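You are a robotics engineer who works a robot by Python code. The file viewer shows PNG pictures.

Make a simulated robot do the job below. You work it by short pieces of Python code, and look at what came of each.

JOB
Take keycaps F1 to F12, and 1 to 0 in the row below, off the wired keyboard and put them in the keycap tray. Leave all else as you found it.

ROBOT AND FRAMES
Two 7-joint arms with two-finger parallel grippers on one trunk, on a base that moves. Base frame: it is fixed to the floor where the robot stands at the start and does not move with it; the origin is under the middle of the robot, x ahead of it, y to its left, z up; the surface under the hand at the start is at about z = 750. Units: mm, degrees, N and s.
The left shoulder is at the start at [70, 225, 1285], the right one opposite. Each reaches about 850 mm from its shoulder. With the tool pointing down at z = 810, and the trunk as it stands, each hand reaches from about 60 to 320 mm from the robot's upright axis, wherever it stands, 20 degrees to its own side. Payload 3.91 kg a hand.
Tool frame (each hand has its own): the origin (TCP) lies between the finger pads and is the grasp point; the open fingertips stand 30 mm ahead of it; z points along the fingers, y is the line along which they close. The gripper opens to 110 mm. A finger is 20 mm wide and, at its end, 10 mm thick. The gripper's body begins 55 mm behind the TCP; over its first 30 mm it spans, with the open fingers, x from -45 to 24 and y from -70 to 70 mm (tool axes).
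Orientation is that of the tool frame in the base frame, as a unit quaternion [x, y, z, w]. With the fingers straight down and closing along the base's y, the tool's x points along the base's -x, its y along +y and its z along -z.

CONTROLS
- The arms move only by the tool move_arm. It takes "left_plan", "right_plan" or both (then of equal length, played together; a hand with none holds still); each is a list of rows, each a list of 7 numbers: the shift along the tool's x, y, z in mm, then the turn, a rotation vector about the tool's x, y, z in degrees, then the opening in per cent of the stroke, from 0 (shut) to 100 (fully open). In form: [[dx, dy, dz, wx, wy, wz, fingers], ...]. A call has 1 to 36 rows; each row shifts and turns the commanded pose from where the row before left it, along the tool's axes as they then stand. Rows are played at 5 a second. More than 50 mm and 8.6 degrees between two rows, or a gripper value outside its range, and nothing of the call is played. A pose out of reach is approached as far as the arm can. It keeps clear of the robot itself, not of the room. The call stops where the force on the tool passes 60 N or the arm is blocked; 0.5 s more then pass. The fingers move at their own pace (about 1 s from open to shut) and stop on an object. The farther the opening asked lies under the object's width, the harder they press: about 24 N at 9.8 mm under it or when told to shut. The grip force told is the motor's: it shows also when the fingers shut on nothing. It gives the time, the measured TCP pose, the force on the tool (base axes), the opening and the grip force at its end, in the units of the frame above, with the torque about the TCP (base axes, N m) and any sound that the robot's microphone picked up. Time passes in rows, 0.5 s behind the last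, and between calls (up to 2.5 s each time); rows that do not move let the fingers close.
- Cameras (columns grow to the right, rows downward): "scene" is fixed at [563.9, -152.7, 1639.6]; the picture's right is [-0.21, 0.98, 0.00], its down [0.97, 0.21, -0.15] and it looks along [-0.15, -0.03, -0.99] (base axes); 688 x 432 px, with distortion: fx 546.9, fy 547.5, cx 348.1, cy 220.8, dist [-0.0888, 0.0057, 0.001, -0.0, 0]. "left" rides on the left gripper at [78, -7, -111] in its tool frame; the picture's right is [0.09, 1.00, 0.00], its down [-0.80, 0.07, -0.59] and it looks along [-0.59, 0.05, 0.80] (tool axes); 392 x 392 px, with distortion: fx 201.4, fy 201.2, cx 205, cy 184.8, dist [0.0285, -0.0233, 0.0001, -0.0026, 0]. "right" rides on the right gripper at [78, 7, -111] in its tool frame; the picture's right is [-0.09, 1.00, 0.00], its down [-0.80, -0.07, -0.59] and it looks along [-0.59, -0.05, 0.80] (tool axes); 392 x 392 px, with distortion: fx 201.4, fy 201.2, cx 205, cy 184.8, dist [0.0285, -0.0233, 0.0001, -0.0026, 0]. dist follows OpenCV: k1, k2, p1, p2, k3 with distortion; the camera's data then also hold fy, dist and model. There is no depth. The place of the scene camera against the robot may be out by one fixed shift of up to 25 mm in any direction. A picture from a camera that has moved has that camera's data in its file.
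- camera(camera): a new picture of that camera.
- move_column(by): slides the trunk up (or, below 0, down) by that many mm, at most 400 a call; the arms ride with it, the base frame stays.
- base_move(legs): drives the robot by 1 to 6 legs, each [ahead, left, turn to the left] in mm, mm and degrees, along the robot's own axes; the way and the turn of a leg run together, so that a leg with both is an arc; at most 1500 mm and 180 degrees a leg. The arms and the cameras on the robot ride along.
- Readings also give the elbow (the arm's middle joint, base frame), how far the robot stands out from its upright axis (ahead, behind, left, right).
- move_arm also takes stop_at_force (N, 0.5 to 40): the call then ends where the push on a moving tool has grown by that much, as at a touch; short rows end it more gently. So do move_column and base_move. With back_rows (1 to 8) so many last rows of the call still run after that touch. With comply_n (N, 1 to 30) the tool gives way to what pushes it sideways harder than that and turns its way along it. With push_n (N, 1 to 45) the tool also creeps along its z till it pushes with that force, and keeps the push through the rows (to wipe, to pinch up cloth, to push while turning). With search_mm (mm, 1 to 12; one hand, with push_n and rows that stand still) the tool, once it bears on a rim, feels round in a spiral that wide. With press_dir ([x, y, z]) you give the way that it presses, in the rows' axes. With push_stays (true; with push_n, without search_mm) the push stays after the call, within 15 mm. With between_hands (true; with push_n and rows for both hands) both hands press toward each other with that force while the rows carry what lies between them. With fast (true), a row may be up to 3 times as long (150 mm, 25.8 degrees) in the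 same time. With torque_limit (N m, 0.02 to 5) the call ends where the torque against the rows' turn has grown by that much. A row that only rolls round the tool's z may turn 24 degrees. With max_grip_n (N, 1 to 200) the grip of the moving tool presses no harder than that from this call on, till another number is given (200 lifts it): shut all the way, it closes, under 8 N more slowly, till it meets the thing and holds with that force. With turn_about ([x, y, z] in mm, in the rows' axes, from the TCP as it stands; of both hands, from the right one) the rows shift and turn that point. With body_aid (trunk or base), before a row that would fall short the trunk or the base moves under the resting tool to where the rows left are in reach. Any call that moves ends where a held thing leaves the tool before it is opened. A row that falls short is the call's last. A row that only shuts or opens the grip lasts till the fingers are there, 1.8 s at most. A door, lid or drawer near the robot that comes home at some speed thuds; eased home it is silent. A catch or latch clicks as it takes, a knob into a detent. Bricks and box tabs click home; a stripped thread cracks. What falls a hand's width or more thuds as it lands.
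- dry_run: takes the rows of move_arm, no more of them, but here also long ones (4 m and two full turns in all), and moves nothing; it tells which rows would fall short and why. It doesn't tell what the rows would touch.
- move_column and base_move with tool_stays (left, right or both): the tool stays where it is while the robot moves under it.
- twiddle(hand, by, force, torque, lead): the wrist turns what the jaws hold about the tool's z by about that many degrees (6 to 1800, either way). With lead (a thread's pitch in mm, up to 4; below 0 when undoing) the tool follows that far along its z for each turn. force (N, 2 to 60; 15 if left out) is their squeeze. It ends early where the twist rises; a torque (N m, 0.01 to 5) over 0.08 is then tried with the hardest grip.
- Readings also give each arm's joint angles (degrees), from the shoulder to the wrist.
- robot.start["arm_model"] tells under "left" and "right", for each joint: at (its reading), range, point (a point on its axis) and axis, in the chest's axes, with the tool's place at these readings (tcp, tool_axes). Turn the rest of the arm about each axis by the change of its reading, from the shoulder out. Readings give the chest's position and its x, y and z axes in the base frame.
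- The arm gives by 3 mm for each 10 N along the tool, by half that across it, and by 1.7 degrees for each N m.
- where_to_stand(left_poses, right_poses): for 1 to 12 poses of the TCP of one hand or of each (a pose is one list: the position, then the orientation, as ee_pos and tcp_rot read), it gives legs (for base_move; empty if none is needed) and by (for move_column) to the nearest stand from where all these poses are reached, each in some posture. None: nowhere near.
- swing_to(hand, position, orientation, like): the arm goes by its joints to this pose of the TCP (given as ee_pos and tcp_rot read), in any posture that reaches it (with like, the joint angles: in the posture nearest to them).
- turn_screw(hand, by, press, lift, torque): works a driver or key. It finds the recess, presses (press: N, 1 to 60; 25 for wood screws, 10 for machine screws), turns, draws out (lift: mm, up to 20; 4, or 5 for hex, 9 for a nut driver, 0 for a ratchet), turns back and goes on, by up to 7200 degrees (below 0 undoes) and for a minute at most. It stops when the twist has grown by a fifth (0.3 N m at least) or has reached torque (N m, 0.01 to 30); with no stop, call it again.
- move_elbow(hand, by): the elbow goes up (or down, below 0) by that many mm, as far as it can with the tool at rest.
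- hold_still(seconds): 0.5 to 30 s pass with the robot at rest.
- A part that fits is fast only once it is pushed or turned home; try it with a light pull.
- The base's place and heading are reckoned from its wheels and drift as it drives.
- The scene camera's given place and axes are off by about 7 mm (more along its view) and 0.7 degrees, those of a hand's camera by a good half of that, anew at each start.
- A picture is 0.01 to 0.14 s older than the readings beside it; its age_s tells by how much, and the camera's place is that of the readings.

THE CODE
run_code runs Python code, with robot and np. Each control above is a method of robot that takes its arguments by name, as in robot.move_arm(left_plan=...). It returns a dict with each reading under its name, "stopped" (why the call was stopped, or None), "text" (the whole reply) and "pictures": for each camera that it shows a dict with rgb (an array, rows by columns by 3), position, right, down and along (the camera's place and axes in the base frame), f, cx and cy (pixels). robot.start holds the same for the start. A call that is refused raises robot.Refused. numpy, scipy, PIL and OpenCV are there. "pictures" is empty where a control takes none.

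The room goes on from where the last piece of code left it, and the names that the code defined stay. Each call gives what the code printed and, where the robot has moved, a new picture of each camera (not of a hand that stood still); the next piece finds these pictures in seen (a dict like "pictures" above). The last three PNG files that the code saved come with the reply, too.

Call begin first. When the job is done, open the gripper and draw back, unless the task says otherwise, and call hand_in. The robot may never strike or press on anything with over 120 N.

Request:
begin()

```text
The code runs in /workdir/runs/start0.
time: 0.0
left_ee_pos: [373.0, -40.0, 932.8]
left_tcp_rot: [-0.001, 1.0, 0.001, -0.001]
left_ft_force: [0.2, 0.2, 0.0]
left_moment: [-0.04, -0.05, -0.01]
left_gripper_width: 110.2
left_grasp_force: 0.1
left_joint angles: [7.3, -4.6, -42.3, 106.3, 3.6, -114.8, 39.2]
left_elbow: [121.4, 188.5, 989.3]
right_ee_pos: [354.2, -369.9, 931.9]
right_tcp_rot: [0.0, 1.0, 0.0, -0.001]
right_ft_force: [-0.2, 0.7, -1.1]
right_moment: [0.02, 0.0, 0.02]
right_gripper_width: 109.7
right_grasp_force: 0.1
right_joint angles: [24.5, 79.9, -36.8, 116.6, -83.5, -13.7, 121.0]
right_elbow: [115.1, -520.0, 1231.3]
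trunk travel left (down, up): [-780.0, 160.0]
robot x, y, heading: [-3.9, 0.7, -0.2]
stands out: [426.0, 265.0, 284.0, 593.0]
chest position: [3.6, -2.8, 1284.9]
chest axes: [[1.0, 0.0, -0.0027], [0.0, 1.0, 0.0021], [0.0027, -0.0021, 1.0]]
at 0 s; pictures: scene, right, left
```

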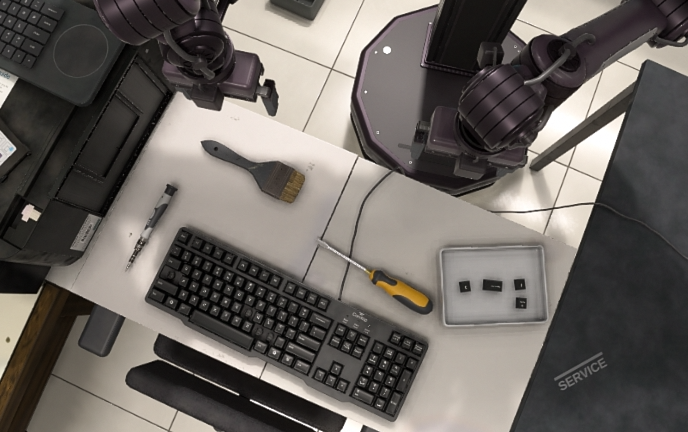

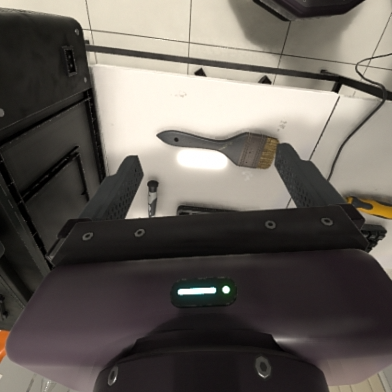

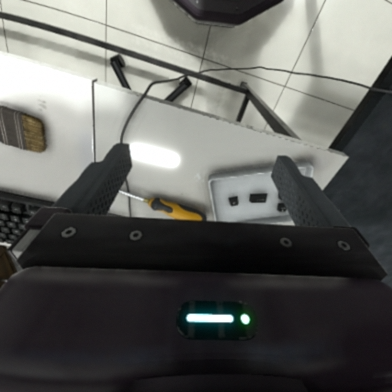

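```python
import cv2, numpy as np
from PIL import Image
print(robot.start.keys())
P=robot.start['pictures']
for k,v in P.items():
    print(k,{a:(b if a!='rgb' else b.shape) for a,b in v.items()})
print(robot.start['arm_model'])
im=P['scene']['rgb']
def up(im,box,s,name):
    x0,y0,x1,y1=box
    c=cv2.resize(im[y0:y1,x0:x1],None,fx=s,fy=s,interpolation=cv2.INTER_CUBIC)
    Image.fromarray(c).save(name)
up(im,(130,200,450,432),4,'a.png')
up(im,(0,0,688,432),2,'b.png')
up(im,(420,220,570,340),6,'c.png')
```

```text
dict_keys(['stopped', 'text', 'time', 'left_ee_pos', 'left_tcp_rot', 'left_ft_force', 'left_moment', 'left_gripper_width', 'left_grasp_force', 'left_joint angles', 'left_elbow', 'right_ee_pos', 'right_tcp_rot', 'right_ft_force', 'right_moment', 'right_gripper_width', 'right_grasp_force', 'right_joint angles', 'right_elbow', 'trunk travel left (down, up)', 'robot x, y, heading', 'stands out', 'chest position', 'chest axes', 'pictures', 'arm_model'])
scene {'position': array([ 563.9, -152.7, 1639.6]), 'right': array([-0.2124,  0.9772,  0.    ]), 'down': array([ 0.9659,  0.21  , -0.1517]), 'along': array([-0.1482, -0.0322, -0.9884]), 'f': 546.9, 'cx': 348.1, 'cy': 220.8, 'fy': 547.5, 'dist': array([-0.0888,  0.0057,  0.001 , -0.    ,  0.    ]), 'model': 'radial', 'age_s': 0.128, 'rgb': (432, 688, 3)}
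right {'position': array([ 276.3, -362.8, 1040.6]), 'right': array([ 0.0877,  0.9962, -0.001 ]), 'down': array([ 0.8024, -0.0699,  0.5927]), 'along': array([ 0.5903, -0.0528, -0.8055]), 'f': 201.4, 'cx': 205.0, 'cy': 184.8, 'fy': 201.2, 'dist': array([ 0.0285, -0.0233,  0.0001, -0.0026,  0.    ]), 'model': 'radial', 'age_s': 0.101, 'rgb': (392, 392, 3)}
left {'position': array([ 295.8,  -47. , 1043.4]), 'right': array([-8.84e-02,  9.96e-01, -7.00e-04]), 'down': array([0.8014, 0.0717, 0.5937]), 'along': array([ 0.5915,  0.0519, -0.8047]), 'f': 201.4, 'cx': 205.0, 'cy': 184.8, 'fy': 201.2, 'dist': array([ 0.0285, -0.0233,  0.0001, -0.0026,  0.    ]), 'model': 'radial', 'age_s': 0.112, 'rgb': (392, 392, 3)}
{'left': {'at': [7.33, -4.64, -42.28, 106.33, 3.57, -114.8, 39.22], 'range': [[-66.0, 170.0], [-23.0, 147.0], [-147.0, 147.0], [2.0, 144.0], [-84.0, 84.0], [-115.0, 115.0], [-172.0, 172.0]], 'point': [[66.5, 157.7, 0.0], [66.5, 227.7, -0.1], [78.2, 220.2, -89.0], [120.0, 189.4, -293.5], [314.9, 7.4, -190.9], [367.5, -35.6, -159.1], [367.7, -35.8, -214.1]], 'axis': [[0.0, -1.0, 0.0021], [0.9915, 0.0003, 0.1303], [-0.1299, 0.083, 0.988], [-0.6748, -0.7375, -0.0267], [-0.3289, 0.2681, 0.9055], [-0.6324, -0.7747, -0.0003], [-0.0044, 0.0032, 1.0]], 'slides': [False, False, False, False, False, False, False], 'tcp': [368.3, -36.2, -349.1], 'tool_axes': [[-1.0, 0.0001, -0.0044], [0.0002, 1.0, -0.0032], [0.0044, -0.0032, -1.0]]}, 'right': {'at': [24.53, 79.85, -36.77, 116.57, -83.47, -13.67, 121.02], 'range': [[-66.0, 170.0], [-23.0, 147.0], [-147.0, 147.0], [2.0, 144.0], [-84.0, 84.0], [-115.0, 115.0], [-172.0, 172.0]], 'point': [[66.5, -152.3, 0.7], [66.5, -222.3, 0.8], [73.1, -310.9, -13.4], [108.0, -515.6, -50.6], [356.9, -380.0, -86.3], [348.1, -365.0, -159.3], [348.3, -365.3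, -214.3]], 'axis': [[0.0, -1.0, 0.0021], [-0.9086, -0.0009, -0.4176], [0.0736, -0.9847, -0.158], [0.2147, -0.1391, 0.9667], [0.5015, -0.8337, -0.2313], [0.8571, 0.5152, 0.0014], [0.0039, -0.0037, -1.0]], 'slides': [False, False, False, False, False, False, False], 'tcp': [348.8, -365.8, -349.3], 'tool_axes': [[-1.0, 0.0003, -0.0039], [0.0003, 1.0, -0.0037], [0.0039, -0.0037, -1.0]]}}
at 0 s; pictures: a.png, b.png, c.png
```

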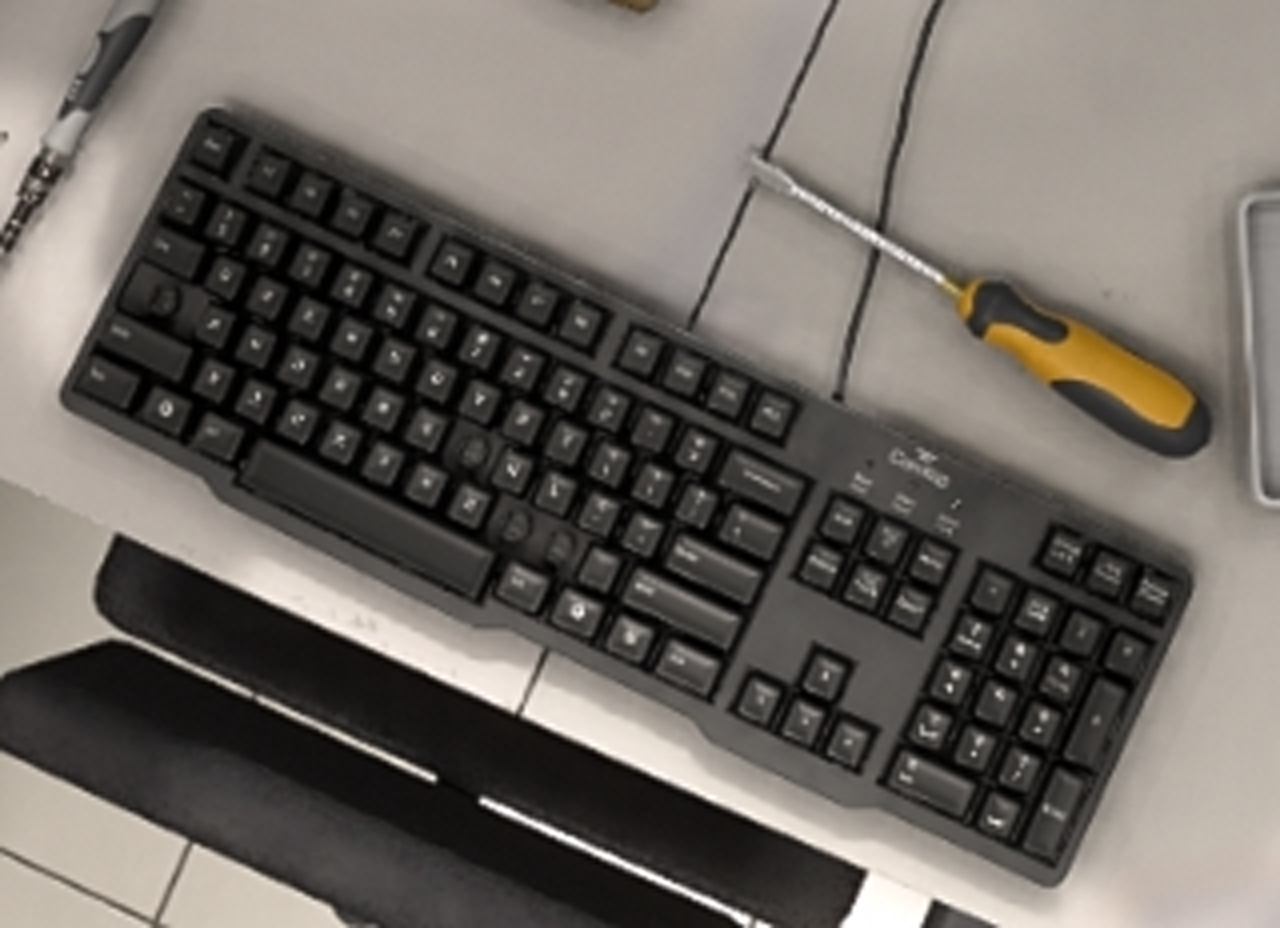

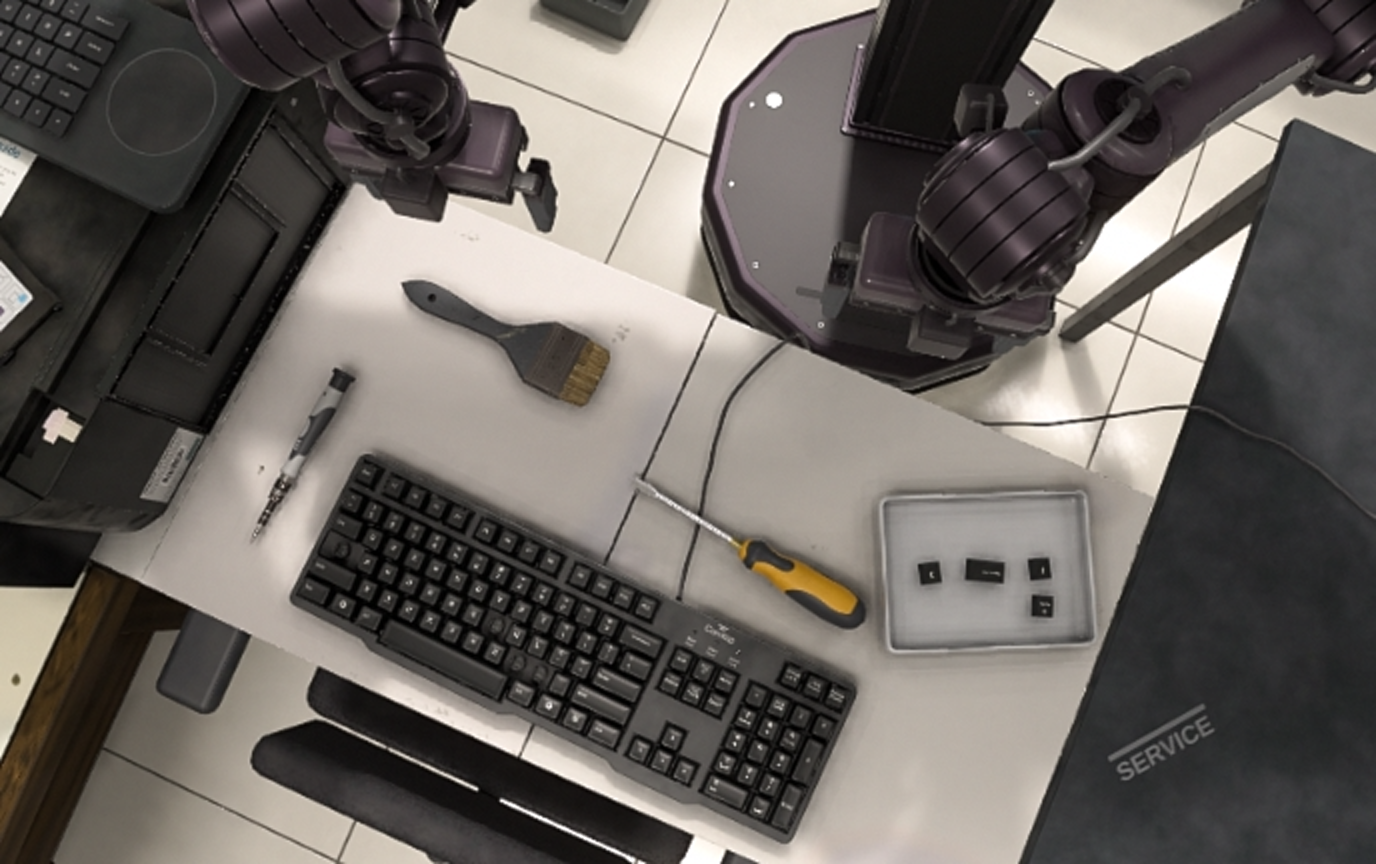

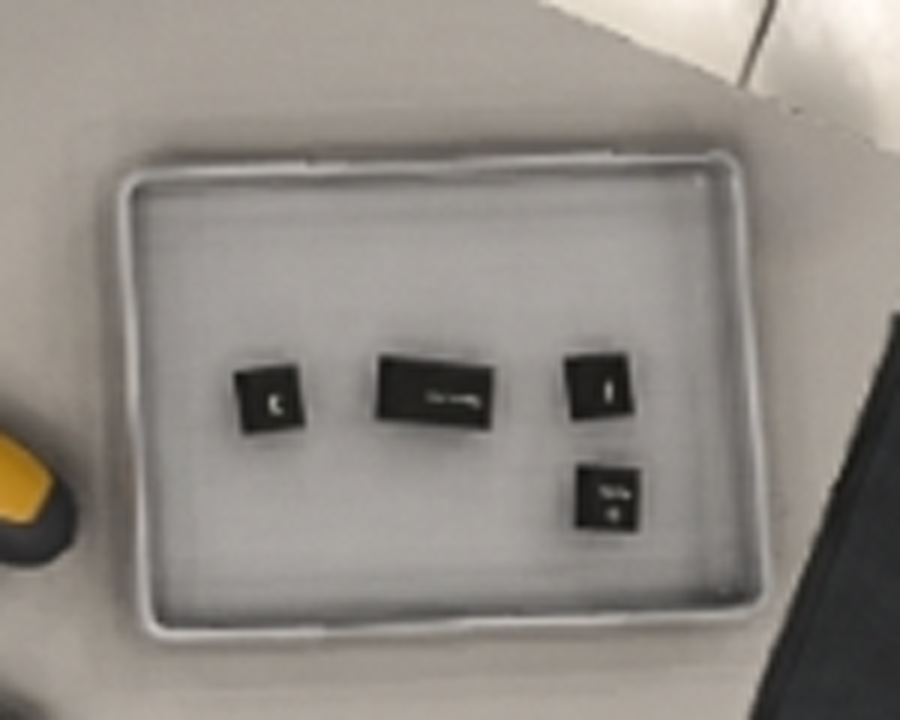

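```python
import datetime
from scipy.spatial.transform import Rotation as Rot
def Kof(c): return np.array([[c['f'],0,c['cx']],[0,c['fy'],c['cy']],[0,0,1]])
def ray(c,u,v):
    p=cv2.undistortPoints(np.array([[[u,v]]],float),Kof(c),np.array(c['dist'],float))[0,0]
    d=np.array(c['right'])*p[0]+np.array(c['down'])*p[1]+np.array(c['along'])
    return np.array(c['position'],float),d/np.linalg.norm(d)
def onz(c,u,v,z):
    o,d=ray(c,u,v); return o+d*(z-o[2])/d[2]
def proj(c,pts):
    pts=np.atleast_2d(np.array(pts,float))
    R=np.array([c['right'],c['down'],c['along']])
    q=(pts-c['position'])@R.T
    return cv2.projectPoints(q,np.zeros(3),np.zeros(3),Kof(c),np.array(c['dist'],float))[0][:,0]
S0=P['scene']
def A(u,v): return (130+(u+.5)/4-.5,200+(v+.5)/4-.5)
for n,(u,v) in dict(esc=(213,147),F1=(268,172),F4=(395,232),F5=(452,261),F8=(580,322),F9=(640,351),F12=(770,413),grave=(183,203),k1=(227,223),k0=(607,408),eq=(695,449),c1=(205,100),c2=(1200,560),c3=(1060,890),c4=(55,400)).items():
    print(n,onz(S0,*A(u,v),778).round(1))
for n,(u,v) in dict(t1=(440,248),t2=(543,245),t3=(548,322),t4=(444,326),tab1=(178,92),tab2=(578,248),tab3=(45,281),tab4=(345,416),sd1=(318,238),sd2=(432,310)).items():
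    print(n,onz(S0,u,v,760).round(1))
```

```text
esc [ 515.4 -433.8  778. ]
F1 [ 520.4 -409.4  778. ]
F4 [ 532.6 -353.7  778. ]
F5 [ 538.9 -328.7  778. ]
F8 [ 551.3 -273.6  778. ]
F9 [ 557.3 -248.   778. ]
F12 [ 569.8 -192.9  778. ]
grave [ 539.7 -439.9  778. ]
k1 [ 543.6 -420.5  778. ]
k0 [ 581.6 -255.6  778. ]
eq [ 589.7 -218.4  778. ]
c1 [ 497.7 -441.9  778. ]
c2 [589.8 -17.6 778. ]
c3 [723.  -45.4 778. ]
c4 [ 626.5 -470.4  778. ]
t1 [443.9 -26.5 760. ]
t2 [403.3 138.5 760. ]
t3 [524.1 167.1 760. ]
t4 [564.7   3.5 760. ]
tab1 [ 275.8 -513.6  760. ]
tab2 [395.8 196.9 760. ]
tab3 [ 635.7 -648.1  760. ]
tab4 [ 733.4 -120.8  760. ]
sd1 [ 469.9 -223.   760. ]
sd2 [544.  -20.2 760. ]
at 0 s; pictures: none, as the robot has not moved
```

```python
ST={'r':robot.start}
def upd(r):
    ST['r']=r; return r
def pose(h):
    r=ST['r']; return np.array(r[h+'_ee_pos'],float),Rot.from_quat(r[h+'_tcp_rot'])
def Rdown(yaw,tx=0,ty=0):
    return Rot.from_euler('z',yaw,degrees=True)*Rot.from_quat([0,1,0,0])*Rot.from_euler('x',tx,degrees=True)*Rot.from_euler('y',ty,degrees=True)
def mkrows(p0,R0,p1,R1,g,step=40,astep=8,n=None):
    p0=np.array(p0,float);p1=np.array(p1,float)
    rv=(R0.inv()*R1).as_rotvec(degrees=True)
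    if n is None: n=max(1,int(np.ceil(np.linalg.norm(p1-p0)/step)),int(np.ceil(np.linalg.norm(rv)/astep)))
    rows=[];R=R0
    for i in range(n):
        d=R.inv().apply((p1-p0)/n)
        rows.append([*map(float,d),*map(float,rv/n),float(g)])
        R=R*Rot.from_rotvec(rv/n,degrees=True)
    return rows
def show(r=None,hs=('left','right')):
    r=r or ST['r']
    print('t',r.get('time'),'stopped',r.get('stopped'),'chest',r.get('chest position'))
    for h in hs:
        print(' ',h,r[h+'_ee_pos'],r[h+'_tcp_rot'],'F',r[h+'_ft_force'],'w',r[h+'_gripper_width'],'gf',r[h+'_grasp_force'],'J',r[h+'_joint angles'],'E',r[h+'_elbow'])
for yaw in (77.3,-102.7,-12.7):
    q=list(Rdown(yaw).as_quat())
    ps=[[520,-410,805]+q,[582,-255,805]+q,[570,-193,805]+q,[480,70,800]+q,[520,-410,880]+q,[480,70,880]+q]
    try:
        r=robot.where_to_stand(right_poses=ps); print(yaw,r['text'])
    except Exception as e: print(yaw,e)
p,R=pose('right')
r=robot.dry_run(right_plan=mkrows(p,R,[530,-350,900],Rdown(77.3),100)); print(r['text'])
r=robot.dry_run(right_plan=mkrows(p,R,[530,-350,900],Rdown(-102.7),100)); print(r['text'])
```

```text
77.3 legs: []
by: -200.0
-102.7 legs: []
by: -200.0
-12.7 legs: []
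by: -200.0
every row is in reach
right hand would fall short: row 8, 9, 10, 11, 12, 13 (row 8: joint 5, 7 at its end (1 is at the shoulder); short by 11.0 mm and 6.0 degrees; another posture of the arm reaches the last pose; with body_aid the robot looks for a place from which the rows are in reach)
at 0 s; pictures: scene
```

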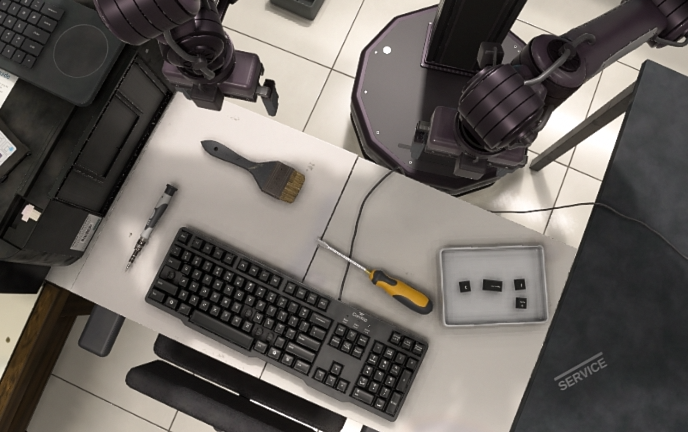

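```python
def go(h,pos,R=None,g=None,step=40,astep=8,n=None,hold=0,**kw):
    p0,R0=pose(h)
    if R is None: R=R0
    if g is None: g=GR[h]
    GR[h]=g
    rows=mkrows(p0,R0,pos,R,g,step,astep,n)+[[0,0,0,0,0,0,float(g)]]*hold
    r=upd(robot.move_arm(**{h+'_plan':rows},**kw))
    return r
GR={'left':100,'right':100}
r=go('right',[520,-330,915],Rdown(77.3),100,step=25,astep=6)
print(r['text'])
```

```text
time: 3.1
left_ee_pos: [372.8, -40.3, 933.2]
left_tcp_rot: [-0.001, 1.0, 0.001, -0.001]
left_ft_force: [-0.3, -0.3, -0.2]
left_moment: [0.03, 0.04, 0.01]
left_gripper_width: 110.2
left_grasp_force: 0.0
left_joint angles: [7.2, -4.5, -42.5, 106.2, 3.6, -114.6, 39.4]
left_elbow: [121.5, 189.0, 993.9]
right_ee_pos: [519.7, -329.9, 912.9]
right_tcp_rot: [-0.626, 0.78, -0.002, 0.0]
right_ft_force: [0.1, 0.5, 0.1]
right_moment: [0.01, 0.02, 0.0]
right_gripper_width: 109.7
right_grasp_force: 0.0
right_joint angles: [79.7, 52.1, -94.9, 80.5, -75.9, -4.4, 40.6]
right_elbow: [270.1, -449.0, 1250.8]
right joints allow a turn about the tool's z of: [130.0, -230.0]
trunk travel left (down, up): [-780.0, 160.0]
robot x, y, heading: [-3.9, 0.7, -0.2]
stands out: [590.0, 265.0, 285.0, 519.0]
chest position: [5.8, -3.3, 1286.4]
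chest axes: [[1.0, 0.0, -0.0037], [0.0, 1.0, 0.0018], [0.0037, -0.0018, 1.0]]
at 3 s; pictures: scene, right
```

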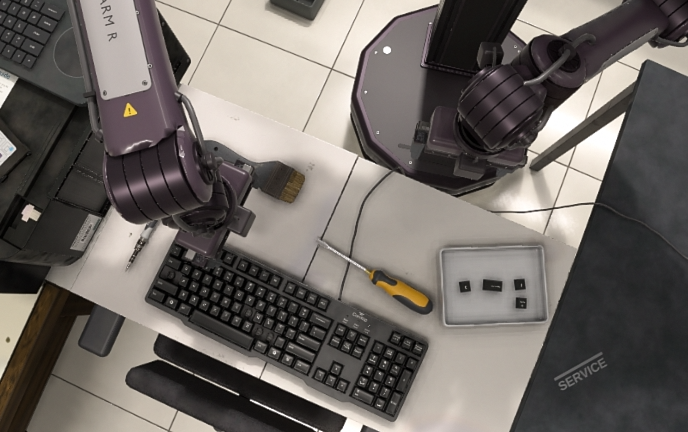

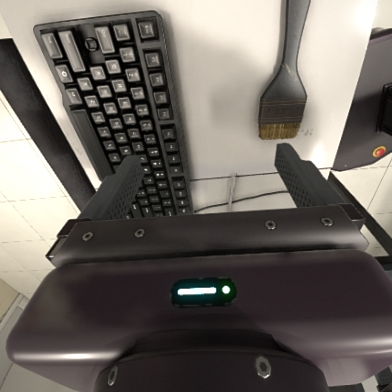

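```python
AM=robot.start['arm_model']
def fk(h,q,chest=None,axes=None):
    m=AM[h]; R=Rot.identity(); t=np.zeros(3); pts=[]
    for i in range(7):
        p=np.array(m['point'][i]); a=np.array(m['axis'][i]); a=a/np.linalg.norm(a)
        pts.append(R.apply(p)+t)
        Ri=Rot.from_rotvec(a*(q[i]-m['at'][i]),degrees=True)
        t=R.apply(p-Ri.apply(p))+t; R=R*Ri
    tcp=R.apply(m['tcp'])+t; Rt=R*Rot.from_matrix(np.array(m['tool_axes']).T)
    c=np.array(ST['r']['chest position']) if chest is None else np.array(chest)
    Rc=Rot.from_matrix(np.array(ST['r']['chest axes']).T)
    return Rc.apply(tcp)+c,Rc*Rt,Rc.apply(np.array(pts))+c
for h in('left','right'):
    a,b,c=fk(h,ST['r'][h+'_joint angles']);print(a.round(1),b.as_quat().round(3),c.round(0))
def tri(obs):
    A_=np.zeros((3,3));b=np.zeros(3);rs=[]
    for c,u,v in obs:
        o,d=ray(c,u,v);M=np.eye(3)-np.outer(d,d);A_+=M;b+=M@o;rs.append((o,M))
    x=np.linalg.solve(A_,b);return x,[round(float(np.linalg.norm(M@(x-o))),1) for o,M in rs]
up(P['right']['rgb'],(0,0,392,392),3,'a.png')
up(P['left']['rgb'],(0,0,392,392),3,'b.png')
up(seen['right']['rgb'],(20,0,260,240),5,'c.png')
for z in (750,800,850): print(z,onz(S0,645,60,z).round(0),onz(S0,580,245,z).round(0))
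```

```text
[371.6 -39.2 933.8] [-0.  1.  0. -0.] [[  72.  154. 1286.]
 [  72.  224. 1286.]
 [  83.  217. 1197.]
 [ 124.  187.  993.]
 [ 319.    4. 1093.]
 [ 372.  -39. 1124.]
 [ 372.  -39. 1069.]]
[ 518.2 -328.8  914.2] [-0.626  0.78  -0.003  0.001] [[  72. -156. 1287.]
 [  72. -226. 1287.]
 [ 127. -297. 1277.]
 [ 269. -450. 1249.]
 [ 520. -333. 1179.]
 [ 517. -328. 1104.]
 [ 518. -328. 1049.]]
750 [ 33. 276. 750.] [388. 203. 750.]
800 [ 63. 252. 800.] [398. 183. 800.]
850 [ 92. 228. 850.] [408. 163. 850.]
at 3 s; pictures: a.png, b.png, c.png
```

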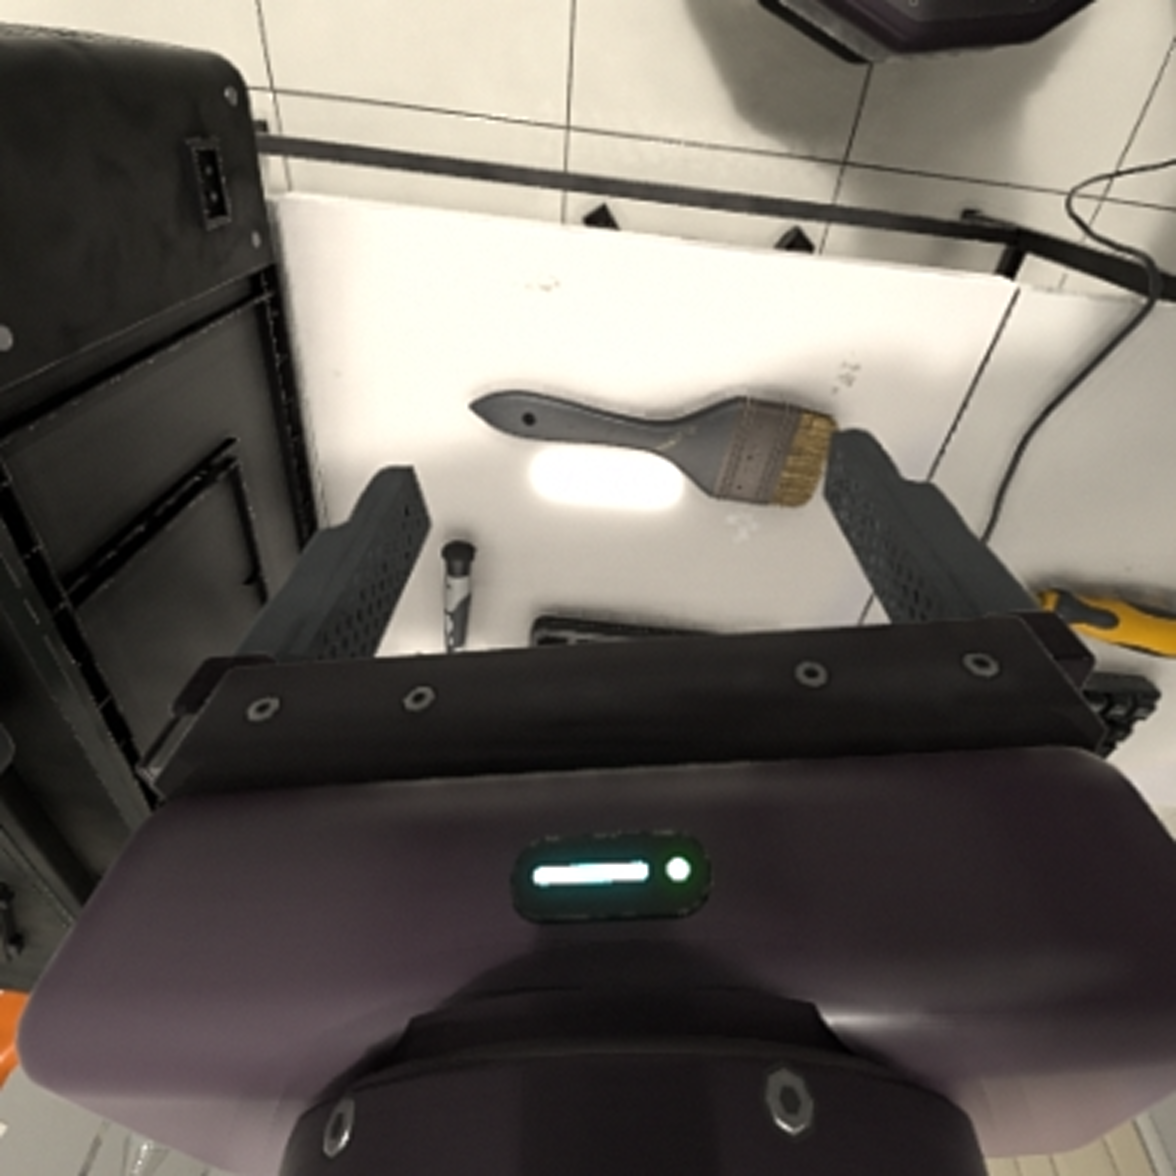

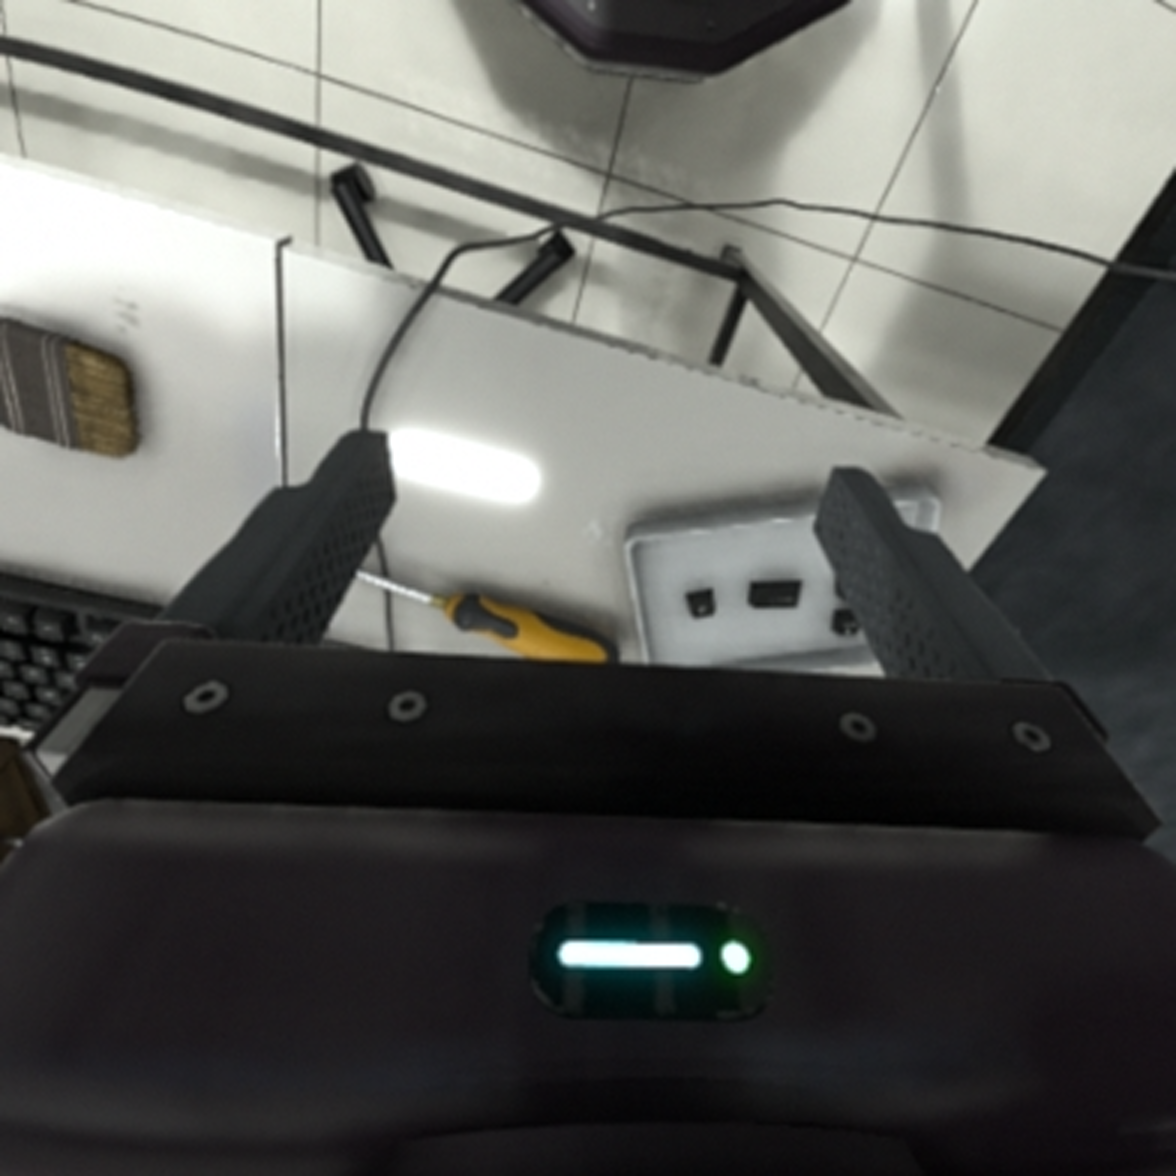

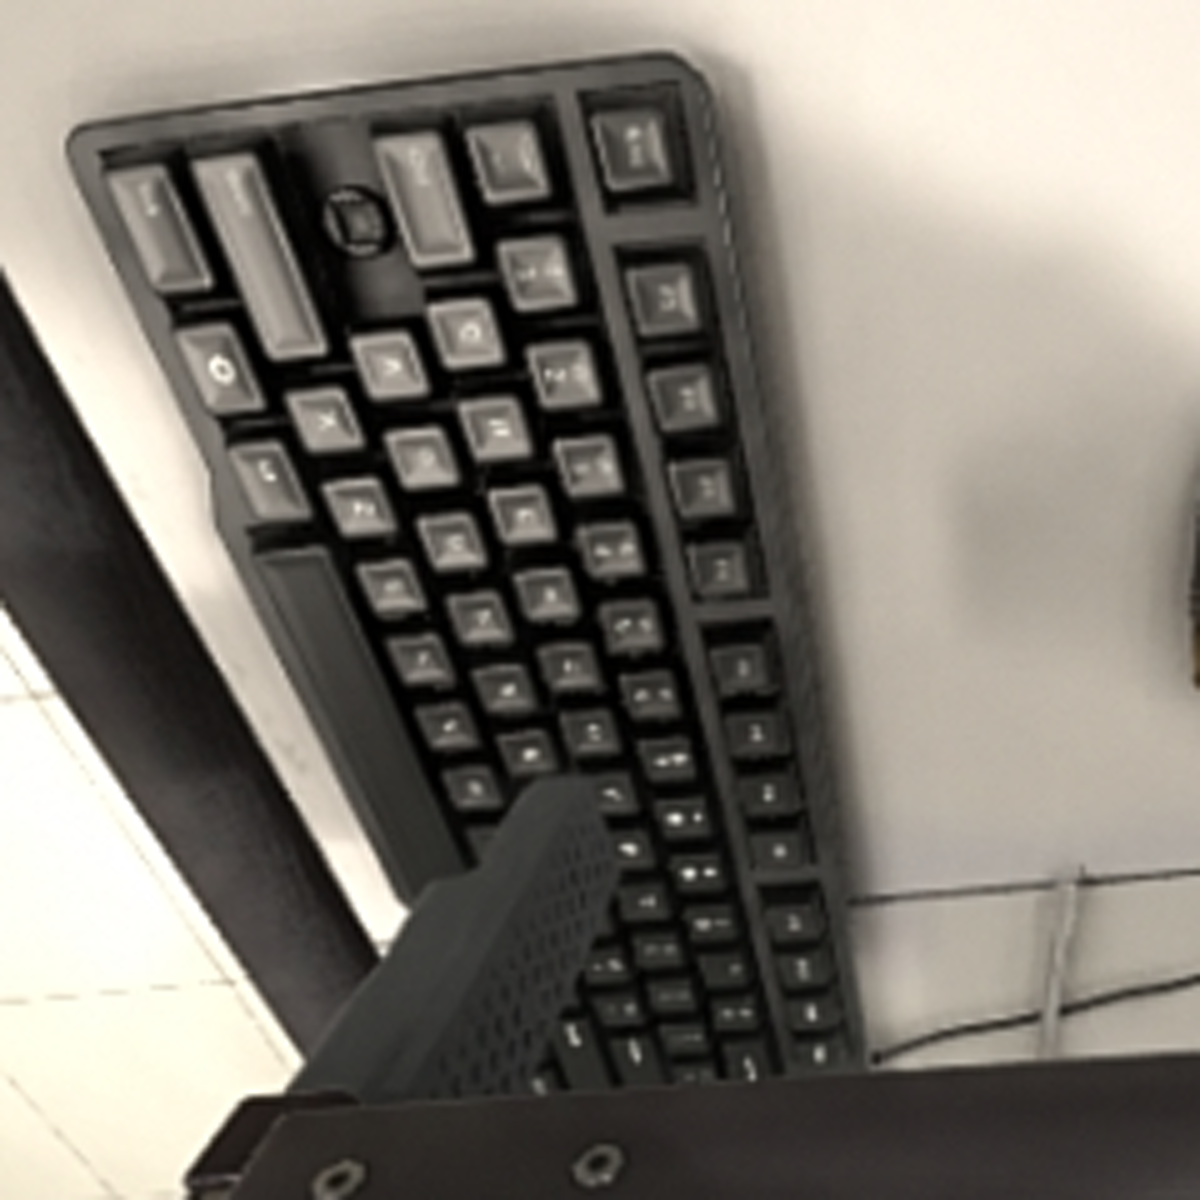

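```python
p,R=pose('left')
print(robot.dry_run(left_plan=mkrows(p,R,[380,120,950],R,100))['text'])
r=go('left',[380,120,950],step=25); show()
r=upd(robot.move_column(by=-150,tool_stays='both')); show()
```

```text
left hand would fall short: row 1, 2, 3, 4, 5 (row 1: joint 6 at its end (1 is at the shoulder); short by 10.0 mm and 0.0 degrees; another posture of the arm reaches the last pose; with body_aid the robot looks for a place from which the rows are in reach)
t 4.0 stopped None chest [5.7, -3.5, 1286.4]
  left [372.4, -24.5, 933.2] [-0.001, 1.0, 0.001, -0.001] F [-0.1, -0.2, 0.5] w 110.2 gf 0.0 J [6.0, -3.2, -40.8, 108.4, 3.4, -115.1, 37.8] E [117.2, 196.3, 991.8]
  right [519.6, -330.2, 912.6] [-0.625, 0.78, -0.001, 0.0] F [0.0, 0.1, 0.4] w 109.7 gf 0.0 J [79.6, 52.1, -94.9, 80.3, -76.0, -4.3, 40.6] E [263.6, -449.7, 1247.7]
t 5.4 stopped None chest [4.9, -1.8, 1284.5]
  left [373.2, -23.3, 934.1] [-0.001, 1.0, 0.001, -0.001] F [0.1, -0.1, 0.6] w 110.2 gf 0.0 J [6.0, -3.3, -40.6, 108.8, 2.9, -115.5, 38.1] E [114.4, 193.8, 989.0]
  right [519.7, -329.7, 912.9] [-0.626, 0.78, -0.001, 0.0] F [0.9, 0.1, -0.3] w 109.7 gf 0.1 J [80.0, 52.2, -94.7, 80.6, -76.4, -4.2, 40.7] E [263.6, -449.6, 1248.2]
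at 5 s; pictures: scene, left
```

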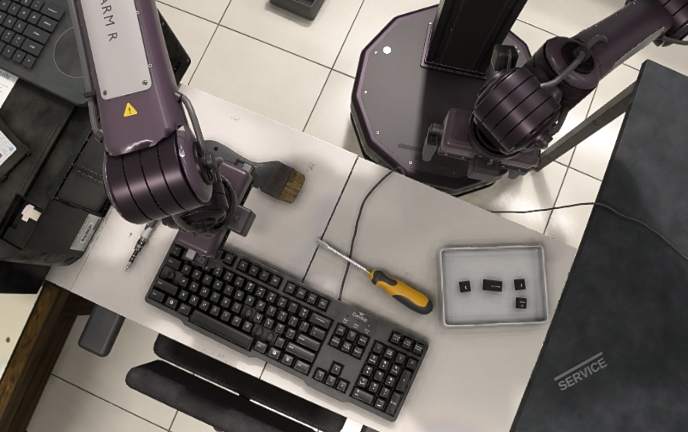

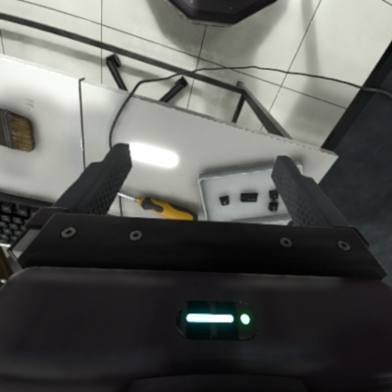

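```python
from scipy.optimize import least_squares
def ik(h,pos,R,q0,chest=None,wq=0.02,qpref=None):
    rg=np.array(AM[h]['range']); lo=rg[:,0]+3; hi=rg[:,1]-3
    q0=np.clip(q0,lo+.1,hi-.1)
    qp=q0 if qpref is None else np.array(qpref)
    def f(q):
        p,Rt,_=fk(h,q,chest)
        return np.r_[p-pos,3*(Rt.inv()*R).as_rotvec(degrees=True),wq*(q-qp)]
    s=least_squares(f,q0,bounds=(lo,hi))
    return s.x,np.linalg.norm(s.fun[:6])
def Rlook(zdir,xhint):
    z=np.array(zdir,float);z/=np.linalg.norm(z)
    x=np.array(xhint,float);x-=z*(x@z);x/=np.linalg.norm(x)
    return Rot.from_matrix(np.c_[x,np.cross(z,x),z])
ch=np.array(ST['r']['chest position'])
rng=np.random.default_rng(0)
def sols(h,pos,R,chest,n=12):
    out=[]
    rg=np.array(AM[h]['range'])
    for i in range(n):
        q,e=ik(h,np.array(pos,float),R,rng.uniform(rg[:,0],rg[:,1])*.7+.3*rg.mean(1),chest)
        if e<1.5: out.append(q); print(q.round(0),'elbow',fk(h,q,chest)[2][3].round(0))
    return out
print('now');sols('left',[420,120,1080],Rdown(0),ch)
print('tilt');sols('left',[420,120,1080],Rlook([.6,-.3,-.7],[-1,0,0]),ch)
```

```text
now
[ 118.   34. -111.  115.  -76.   19.  169.] elbow [ 303.  379. 1400.]
[ 113.   35. -105.  114.  -81.   16.  168.] elbow [ 309.  384. 1379.]
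tilt
at 5 s; pictures: none, as the robot has not moved
```

```python
ch2=ch+[0,0,-150]
print('park');sols('left',[480,120,1080],Rlook([.5,-.2,-.8],[-1,0,0]),ch)
print('hold 45');sols('left',[560,-100,800],Rlook([.45,-.55,-.7],[0,0,1]),ch2)
print('hold 45b');sols('left',[560,-100,800],Rlook([.45,-.55,-.7],[0,0,-1]),ch2)
for ps in ([520,-410,800],[582,-255,800],[480,70,790],[480,70,860]):
    print('right',ps);sols('right',ps,Rdown(77.3),ch2,8)
```

```text
park
[ 81.  52. -75. 125. -77. -26. 161.] elbow [ 271.  450. 1258.]
[ 74.  50. -67. 125. -81. -28. 160.] elbow [ 271.  445. 1236.]
[ 74.  50. -67. 125. -81. -28. 160.] elbow [ 271.  445. 1236.]
[-63. 131.  64. 127. -56. -17. 169.] elbow [ 263.  441. 1372.]
[ 74.  50. -67. 125. -81. -28. 160.] elbow [ 271.  445. 1236.]
[ 74.  50. -67. 125. -81. -28. 160.] elbow [ 271.  445. 1236.]
[   9.    3.  -20.  129.   26. -104.    1.] elbow [138. 234. 991.]
[  13.    9.  -25.  129.   41. -106.   -5.] elbow [155. 264. 998.]
[ 87.  52. -82. 126. -73. -24. 162.] elbow [ 270.  452. 1278.]
hold 45
[ 11. -20. -13.  88. -24. -64. 167.] elbow [145. 119. 863.]
[ 74.  20. -97.  87. -29. -21. -90.] elbow [ 348.  312. 1054.]
[  61.   21.  -80.   86.  -36.  -27. -103.] elbow [324. 313. 997.]
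[  85.   17. -112.   88.  -22.  -17.  -79.] elbow [ 361.  298. 1102.]
[ 11. -20. -13.  88. -24. -64. 167.] elbow [145. 119. 863.]
[ 11. -20. -13.  88. -24. -64. 167.] elbow [145. 119. 863.]
[ 107.    0. -144.   89.   -1.  -12.  -50.] elbow [ 363.  215. 1205.]
[ 68.  21. -90.  87. -32. -23. -95.] elbow [ 339.  314. 1029.]
[ 12. -19. -13.  87. -26. -64. 169.] elbow [148. 124. 862.]
hold 45b
[ 62.  21. -82.  86. -35. -26.  79.] elbow [ 327.  314. 1004.]
[  80.   19. -105.   87.  -25.  -19.   96.] elbow [ 356.  306. 1079.]
[ 39.  13. -50.  85. -44. -40.  53.] elbow [266. 277. 911.]
[ 11. -20. -13.  88. -24. -64. -13.] elbow [145. 119. 863.]
[ 11. -20. -13.  88. -24. -64. -13.] elbow [145. 119. 863.]
[ 73.  21. -96.  87. -29. -21.  90.] elbow [ 347.  312. 1050.]
[ 71.  21. -93.  87. -31. -22.  87.] elbow [ 342.  314. 1038.]
right [520, -410, 800]
[101.  -9. 121.  79.  63.  16. 122.] elbow [ 367. -194. 1181.]
[ 82.  58. -91.  74. -81.  -2.  28.] elbow [ 244. -469. 1110.]
[-57. 143.  11.  85. -34.  30.  58.] elbow [ 285. -401. 1250.]
[  23.    9.   21.   87.   -2. -112.  -99.] elbow [ 205. -278.  871.]
[  23.    9.   22.   87.   -3. -112.  -98.] elbow [ 206. -277.  871.]
[ 84.  58. -94.  74. -80.  -0.  29.] elbow [ 245. -469. 1115.]
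right [582, -255, 800]
[ 85.  35. -95.  64. -81.  -0.  43.] elbow [ 328. -378. 1110.]
[ 85.  35. -95.  64. -81.  -0.  43.] elbow [ 328. -378. 1110.]
[  32.   -3.   13.   79.  -26. -111.  -63.] elbow [ 244. -214.  889.]
[110. -17. 144.  75.  47.  29. 132.] elbow [ 350. -147. 1217.]
[106. -20. 137.  74.  54.  25. 137.] elbow [ 351. -134. 1201.]
[  33.   -4.   17.   77.  -35. -112.  -56.] elbow [ 249. -208.  893.]
[  97.   32. -119.   69.  -68.   15.   51.] elbow [ 334. -369. 1159.]
right [480, 70, 790]
[ 84.  -3. -97.  66. -81.  -3.  82.] elbow [ 368. -189. 1100.]
[ 84.  -3. -97.  66. -81.  -3.  82.] elbow [ 368. -189. 1100.]
[  23.  -16.  -32.   82.   -2. -110.  -40.] elbow [ 198. -131.  879.]
[ 84.  -3. -97.  66. -81.  -3.  82.] elbow [ 368. -189. 1100.]
[ 84.  -3. -97.  66. -81.  -3.  82.] elbow [ 368. -189. 1100.]
[ 84.  -3. -97.  66. -81.  -3.  82.] elbow [ 368. -189. 1100.]
right [480, 70, 860]
[  97.   -2. -101.   72.  -81.   10.   88.] elbow [ 369. -192. 1164.]
[  97.   -2. -101.   72.  -81.   10.   88.] elbow [ 369. -192. 1165.]
[ 104.   -4. -112.   76.  -71.   19.   93.] elbow [ 362. -184. 1201.]
at 5 s; pictures: none, as the robot has not moved
```

```python
Rp=Rlook([.5,-.2,-.8],[-1,0,0])
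r=upd(robot.swing_to(hand='left',position=[490,120,1080],orientation=list(Rp.as_quat()),like=[20,15,-30,127,30,-95,0])); show()
```

```text
Traceback (most recent call last):
  File "code9", line 3, in <module>
    r=upd(robot.swing_to(hand='left',position=[490,120,1080],orientation=list(Rp.as_quat()),like=[20,15,-30,127,30,-95,0])); show()
          ~~~~~~~~~~~~~~^^^^^^^^^^^^^^^^^^^^^^^^^^^^^^^^^^^^^^^^^^^^^^^^^^^^^^^^^^^^^^^^^^^^^^^^^^^^^^^^^^^^^^^^^^^^^^^^^^
Refused: it found no way there; nothing moved
at 5 s; pictures: scene
```

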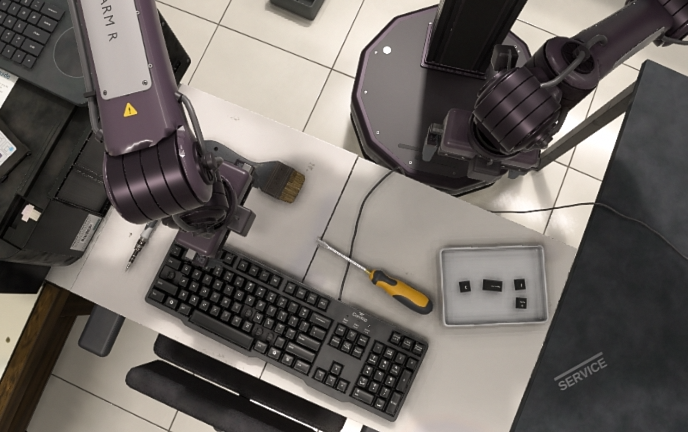

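```python
p,R=pose('left')
Rp=Rlook([.6,-.35,-.7],[-1,0,0])
p1=p+[70,-20,30]
rows=mkrows(p,R,p1,Rp,100,25,6)+mkrows(p1,Rp,[520,100,1070],Rp,100,25,6)
print(robot.dry_run(left_plan=rows)['text'])
```

```text
left hand would fall short: row 13 (row 13: the arm would meet the robot's body; short by 21.0 mm and 0.0 degrees; another posture of the arm reaches the last pose; with body_aid the robot looks for a place from which the rows are in reach)
at 5 s; pictures: scene
```

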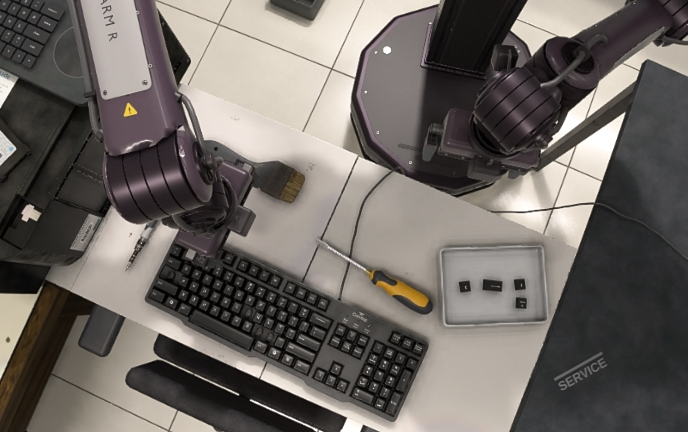

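```python
rows=mkrows(p,R,p1,Rp,100,25,6)+mkrows(p1,Rp,[580,110,1070],Rp,100,25,6)
d=robot.dry_run(left_plan=rows); print(d['text'])
if 'every row' in d['text']:
    r=upd(robot.move_arm(left_plan=rows)); show()
```

```text
left hand would fall short: row 13 (row 13: the arm would meet the robot's body; short by 12.0 mm and 0.0 degrees; another posture of the arm reaches the last pose; with body_aid the robot looks for a place from which the rows are in reach)
at 5 s; pictures: scene
```

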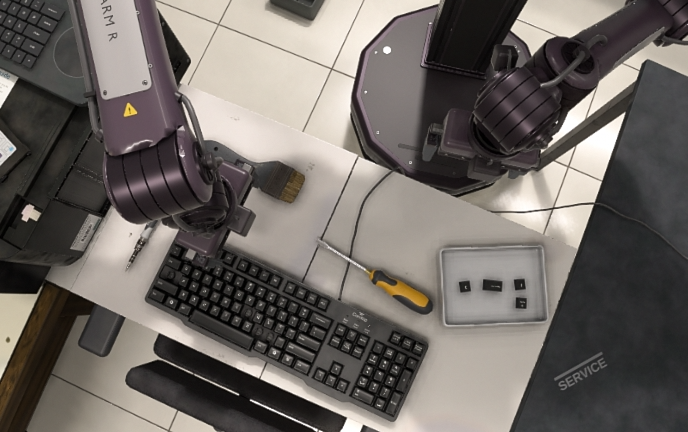

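```python
Rp=Rlook([.75,-.3,-.55],[-1,0,-1])
p1=p+[90,-20,40]
rows=mkrows(p,R,p1,Rp,100,25,6)+mkrows(p1,Rp,[560,110,1070],Rp,100,25,6)
d=robot.dry_run(left_plan=rows); print(d['text'])
if 'every row' in d['text']:
    r=upd(robot.move_arm(left_plan=rows)); show()
```

```text
every row is in reach
t 10.1 stopped None chest [5.2, -0.8, 1282.9]
  left [560.2, 110.3, 1069.8] [0.049, 0.881, -0.151, 0.445] F [-0.4, 0.7, 0.0] w 110.2 gf 0.0 J [21.3, 34.0, -21.4, 119.5, -49.2, -52.0, 87.2] E [178.0, 387.0, 1052.0]
  right [519.7, -329.6, 913.1] [-0.625, 0.78, -0.001, 0.0] F [0.1, -0.4, -0.2] w 109.7 gf 0.1 J [80.0, 52.4, -94.7, 80.8, -76.5, -4.2, 40.7] E [266.3, -451.9, 1247.1]
at 10 s; pictures: scene, left
```

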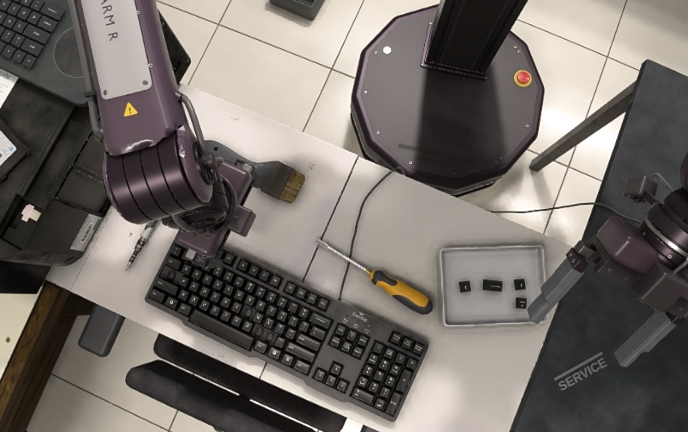

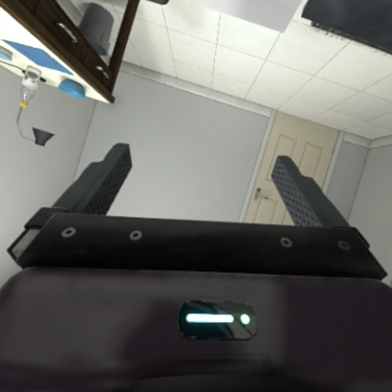

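```python
r=upd(robot.move_column(by=-140,tool_stays='right')); show()
r=go('right',[530,-340,860],Rdown(77.3),20,step=20,hold=4); show()
```

```text
t 12.8 stopped None chest [4.9, -0.7, 1145.5]
  left [559.6, 108.8, 929.5] [0.049, 0.881, -0.151, 0.445] F [-0.4, 0.5, -0.7] w 110.2 gf 0.1 J [21.3, 34.1, -21.8, 119.4, -48.5, -51.9, 86.8] E [179.3, 386.3, 917.6]
  right [520.1, -328.7, 913.0] [-0.625, 0.78, -0.001, 0.0] F [-1.0, 0.1, -0.2] w 109.7 gf 0.0 J [109.5, 52.8, -112.1, 88.5, -83.8, 11.6, 46.6] E [256.1, -450.0, 1202.2]
t 14.8 stopped None chest [4.4, -1.4, 1144.9]
  left [559.7, 109.9, 930.3] [0.049, 0.881, -0.152, 0.445] F [-0.6, 0.2, 0.3] w 110.2 gf 0.0 J [21.2, 34.2, -21.7, 119.5, -48.6, -51.9, 86.9] E [180.1, 386.3, 917.4]
  right [530.5, -342.4, 860.3] [-0.625, 0.781, 0.001, 0.001] F [0.3, -0.3, -0.1] w 21.6 gf 0.0 J [108.3, 50.3, -121.4, 84.8, -73.8, 13.1, 45.7] E [269.4, -447.0, 1199.3]
at 15 s; pictures: scene, right, left
```

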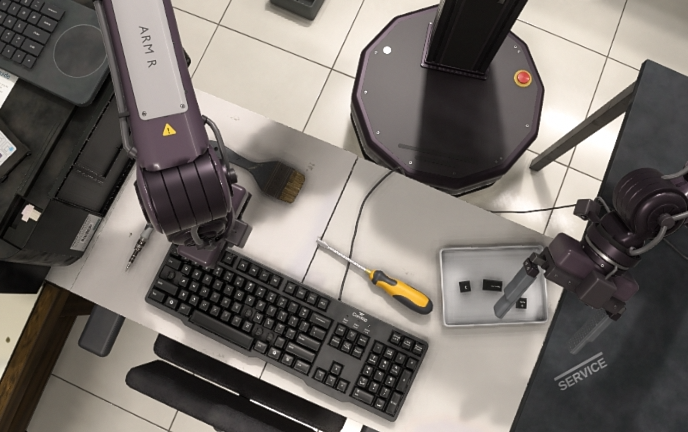

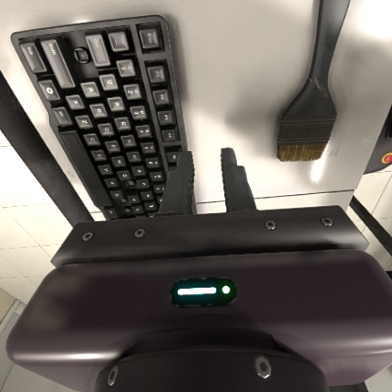

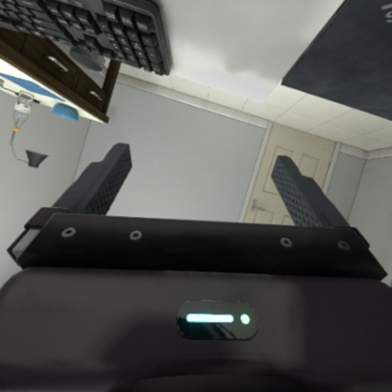

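```python
def cam(h):
    r=robot.camera(camera=h); return r['pictures'][h]
V=[]
def snap(h='right'):
    c=dict(cam(h)); c['tcp']=pose(h); return c
V.append(snap())
for ps,yaw in (([560,-390,860],77.3),([590,-330,860],77.3),([590,-260,860],77.3),([600,-190,860],77.3)):
    r=go('right',ps,Rdown(yaw),step=20,hold=3); show(hs=['right']); V.append(snap())
def grid(imgs,box,s,name,cols=3):
    x0,y0,x1,y1=box
    cs=[cv2.resize(i[y0:y1,x0:x1],None,fx=s,fy=s,interpolation=cv2.INTER_CUBIC) for i in imgs]
    while len(cs)%cols: cs.append(np.zeros_like(cs[0]))
    Image.fromarray(np.vstack([np.hstack(cs[i:i+cols]) for i in range(0,len(cs),cols)])).save(name)
grid([v['rgb'] for v in V],(0,0,392,230),2,'a.png',2)
```

```text
t 16.1 stopped None chest [4.4, -1.5, 1145.0]
  right [557.8, -389.3, 859.6] [-0.625, 0.781, 0.002, 0.001] F [0.0, 0.5, -0.2] w 21.6 gf 0.1 J [106.6, 48.0, -123.2, 71.8, -73.5, 16.9, 35.7] E [277.7, -435.3, 1194.2]
t 17.6 stopped None chest [4.7, -1.3, 1144.4]
  right [591.7, -328.5, 860.0] [-0.625, 0.781, -0.001, -0.002] F [-1.0, -0.3, 0.2] w 21.6 gf 0.1 J [104.3, 37.5, -122.0, 66.4, -73.0, 19.2, 41.3] E [312.1, -393.9, 1196.5]
t 19.1 stopped None chest [4.8, -1.1, 1144.6]
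  right [589.7, -258.3, 860.8] [-0.625, 0.781, -0.001, -0.002] F [-0.7, 0.7, 0.6] w 21.6 gf 0.0 J [103.4, 32.3, -119.0, 70.1, -73.2, 17.6, 50.1] E [324.9, -369.1, 1194.8]
t 21.2 stopped None chest [4.7, 0.7, 1144.1]
  right [600.4, -192.6, 859.7] [-0.622, 0.783, -0.003, 0.001] F [-0.3, -0.3, -0.2] w 21.6 gf 0.1 J [101.2, 24.0, -115.7, 66.5, -74.2, 17.2, 55.8] E [349.7, -330.9, 1190.5]
at 21 s; pictures: scene, right, a.png
```

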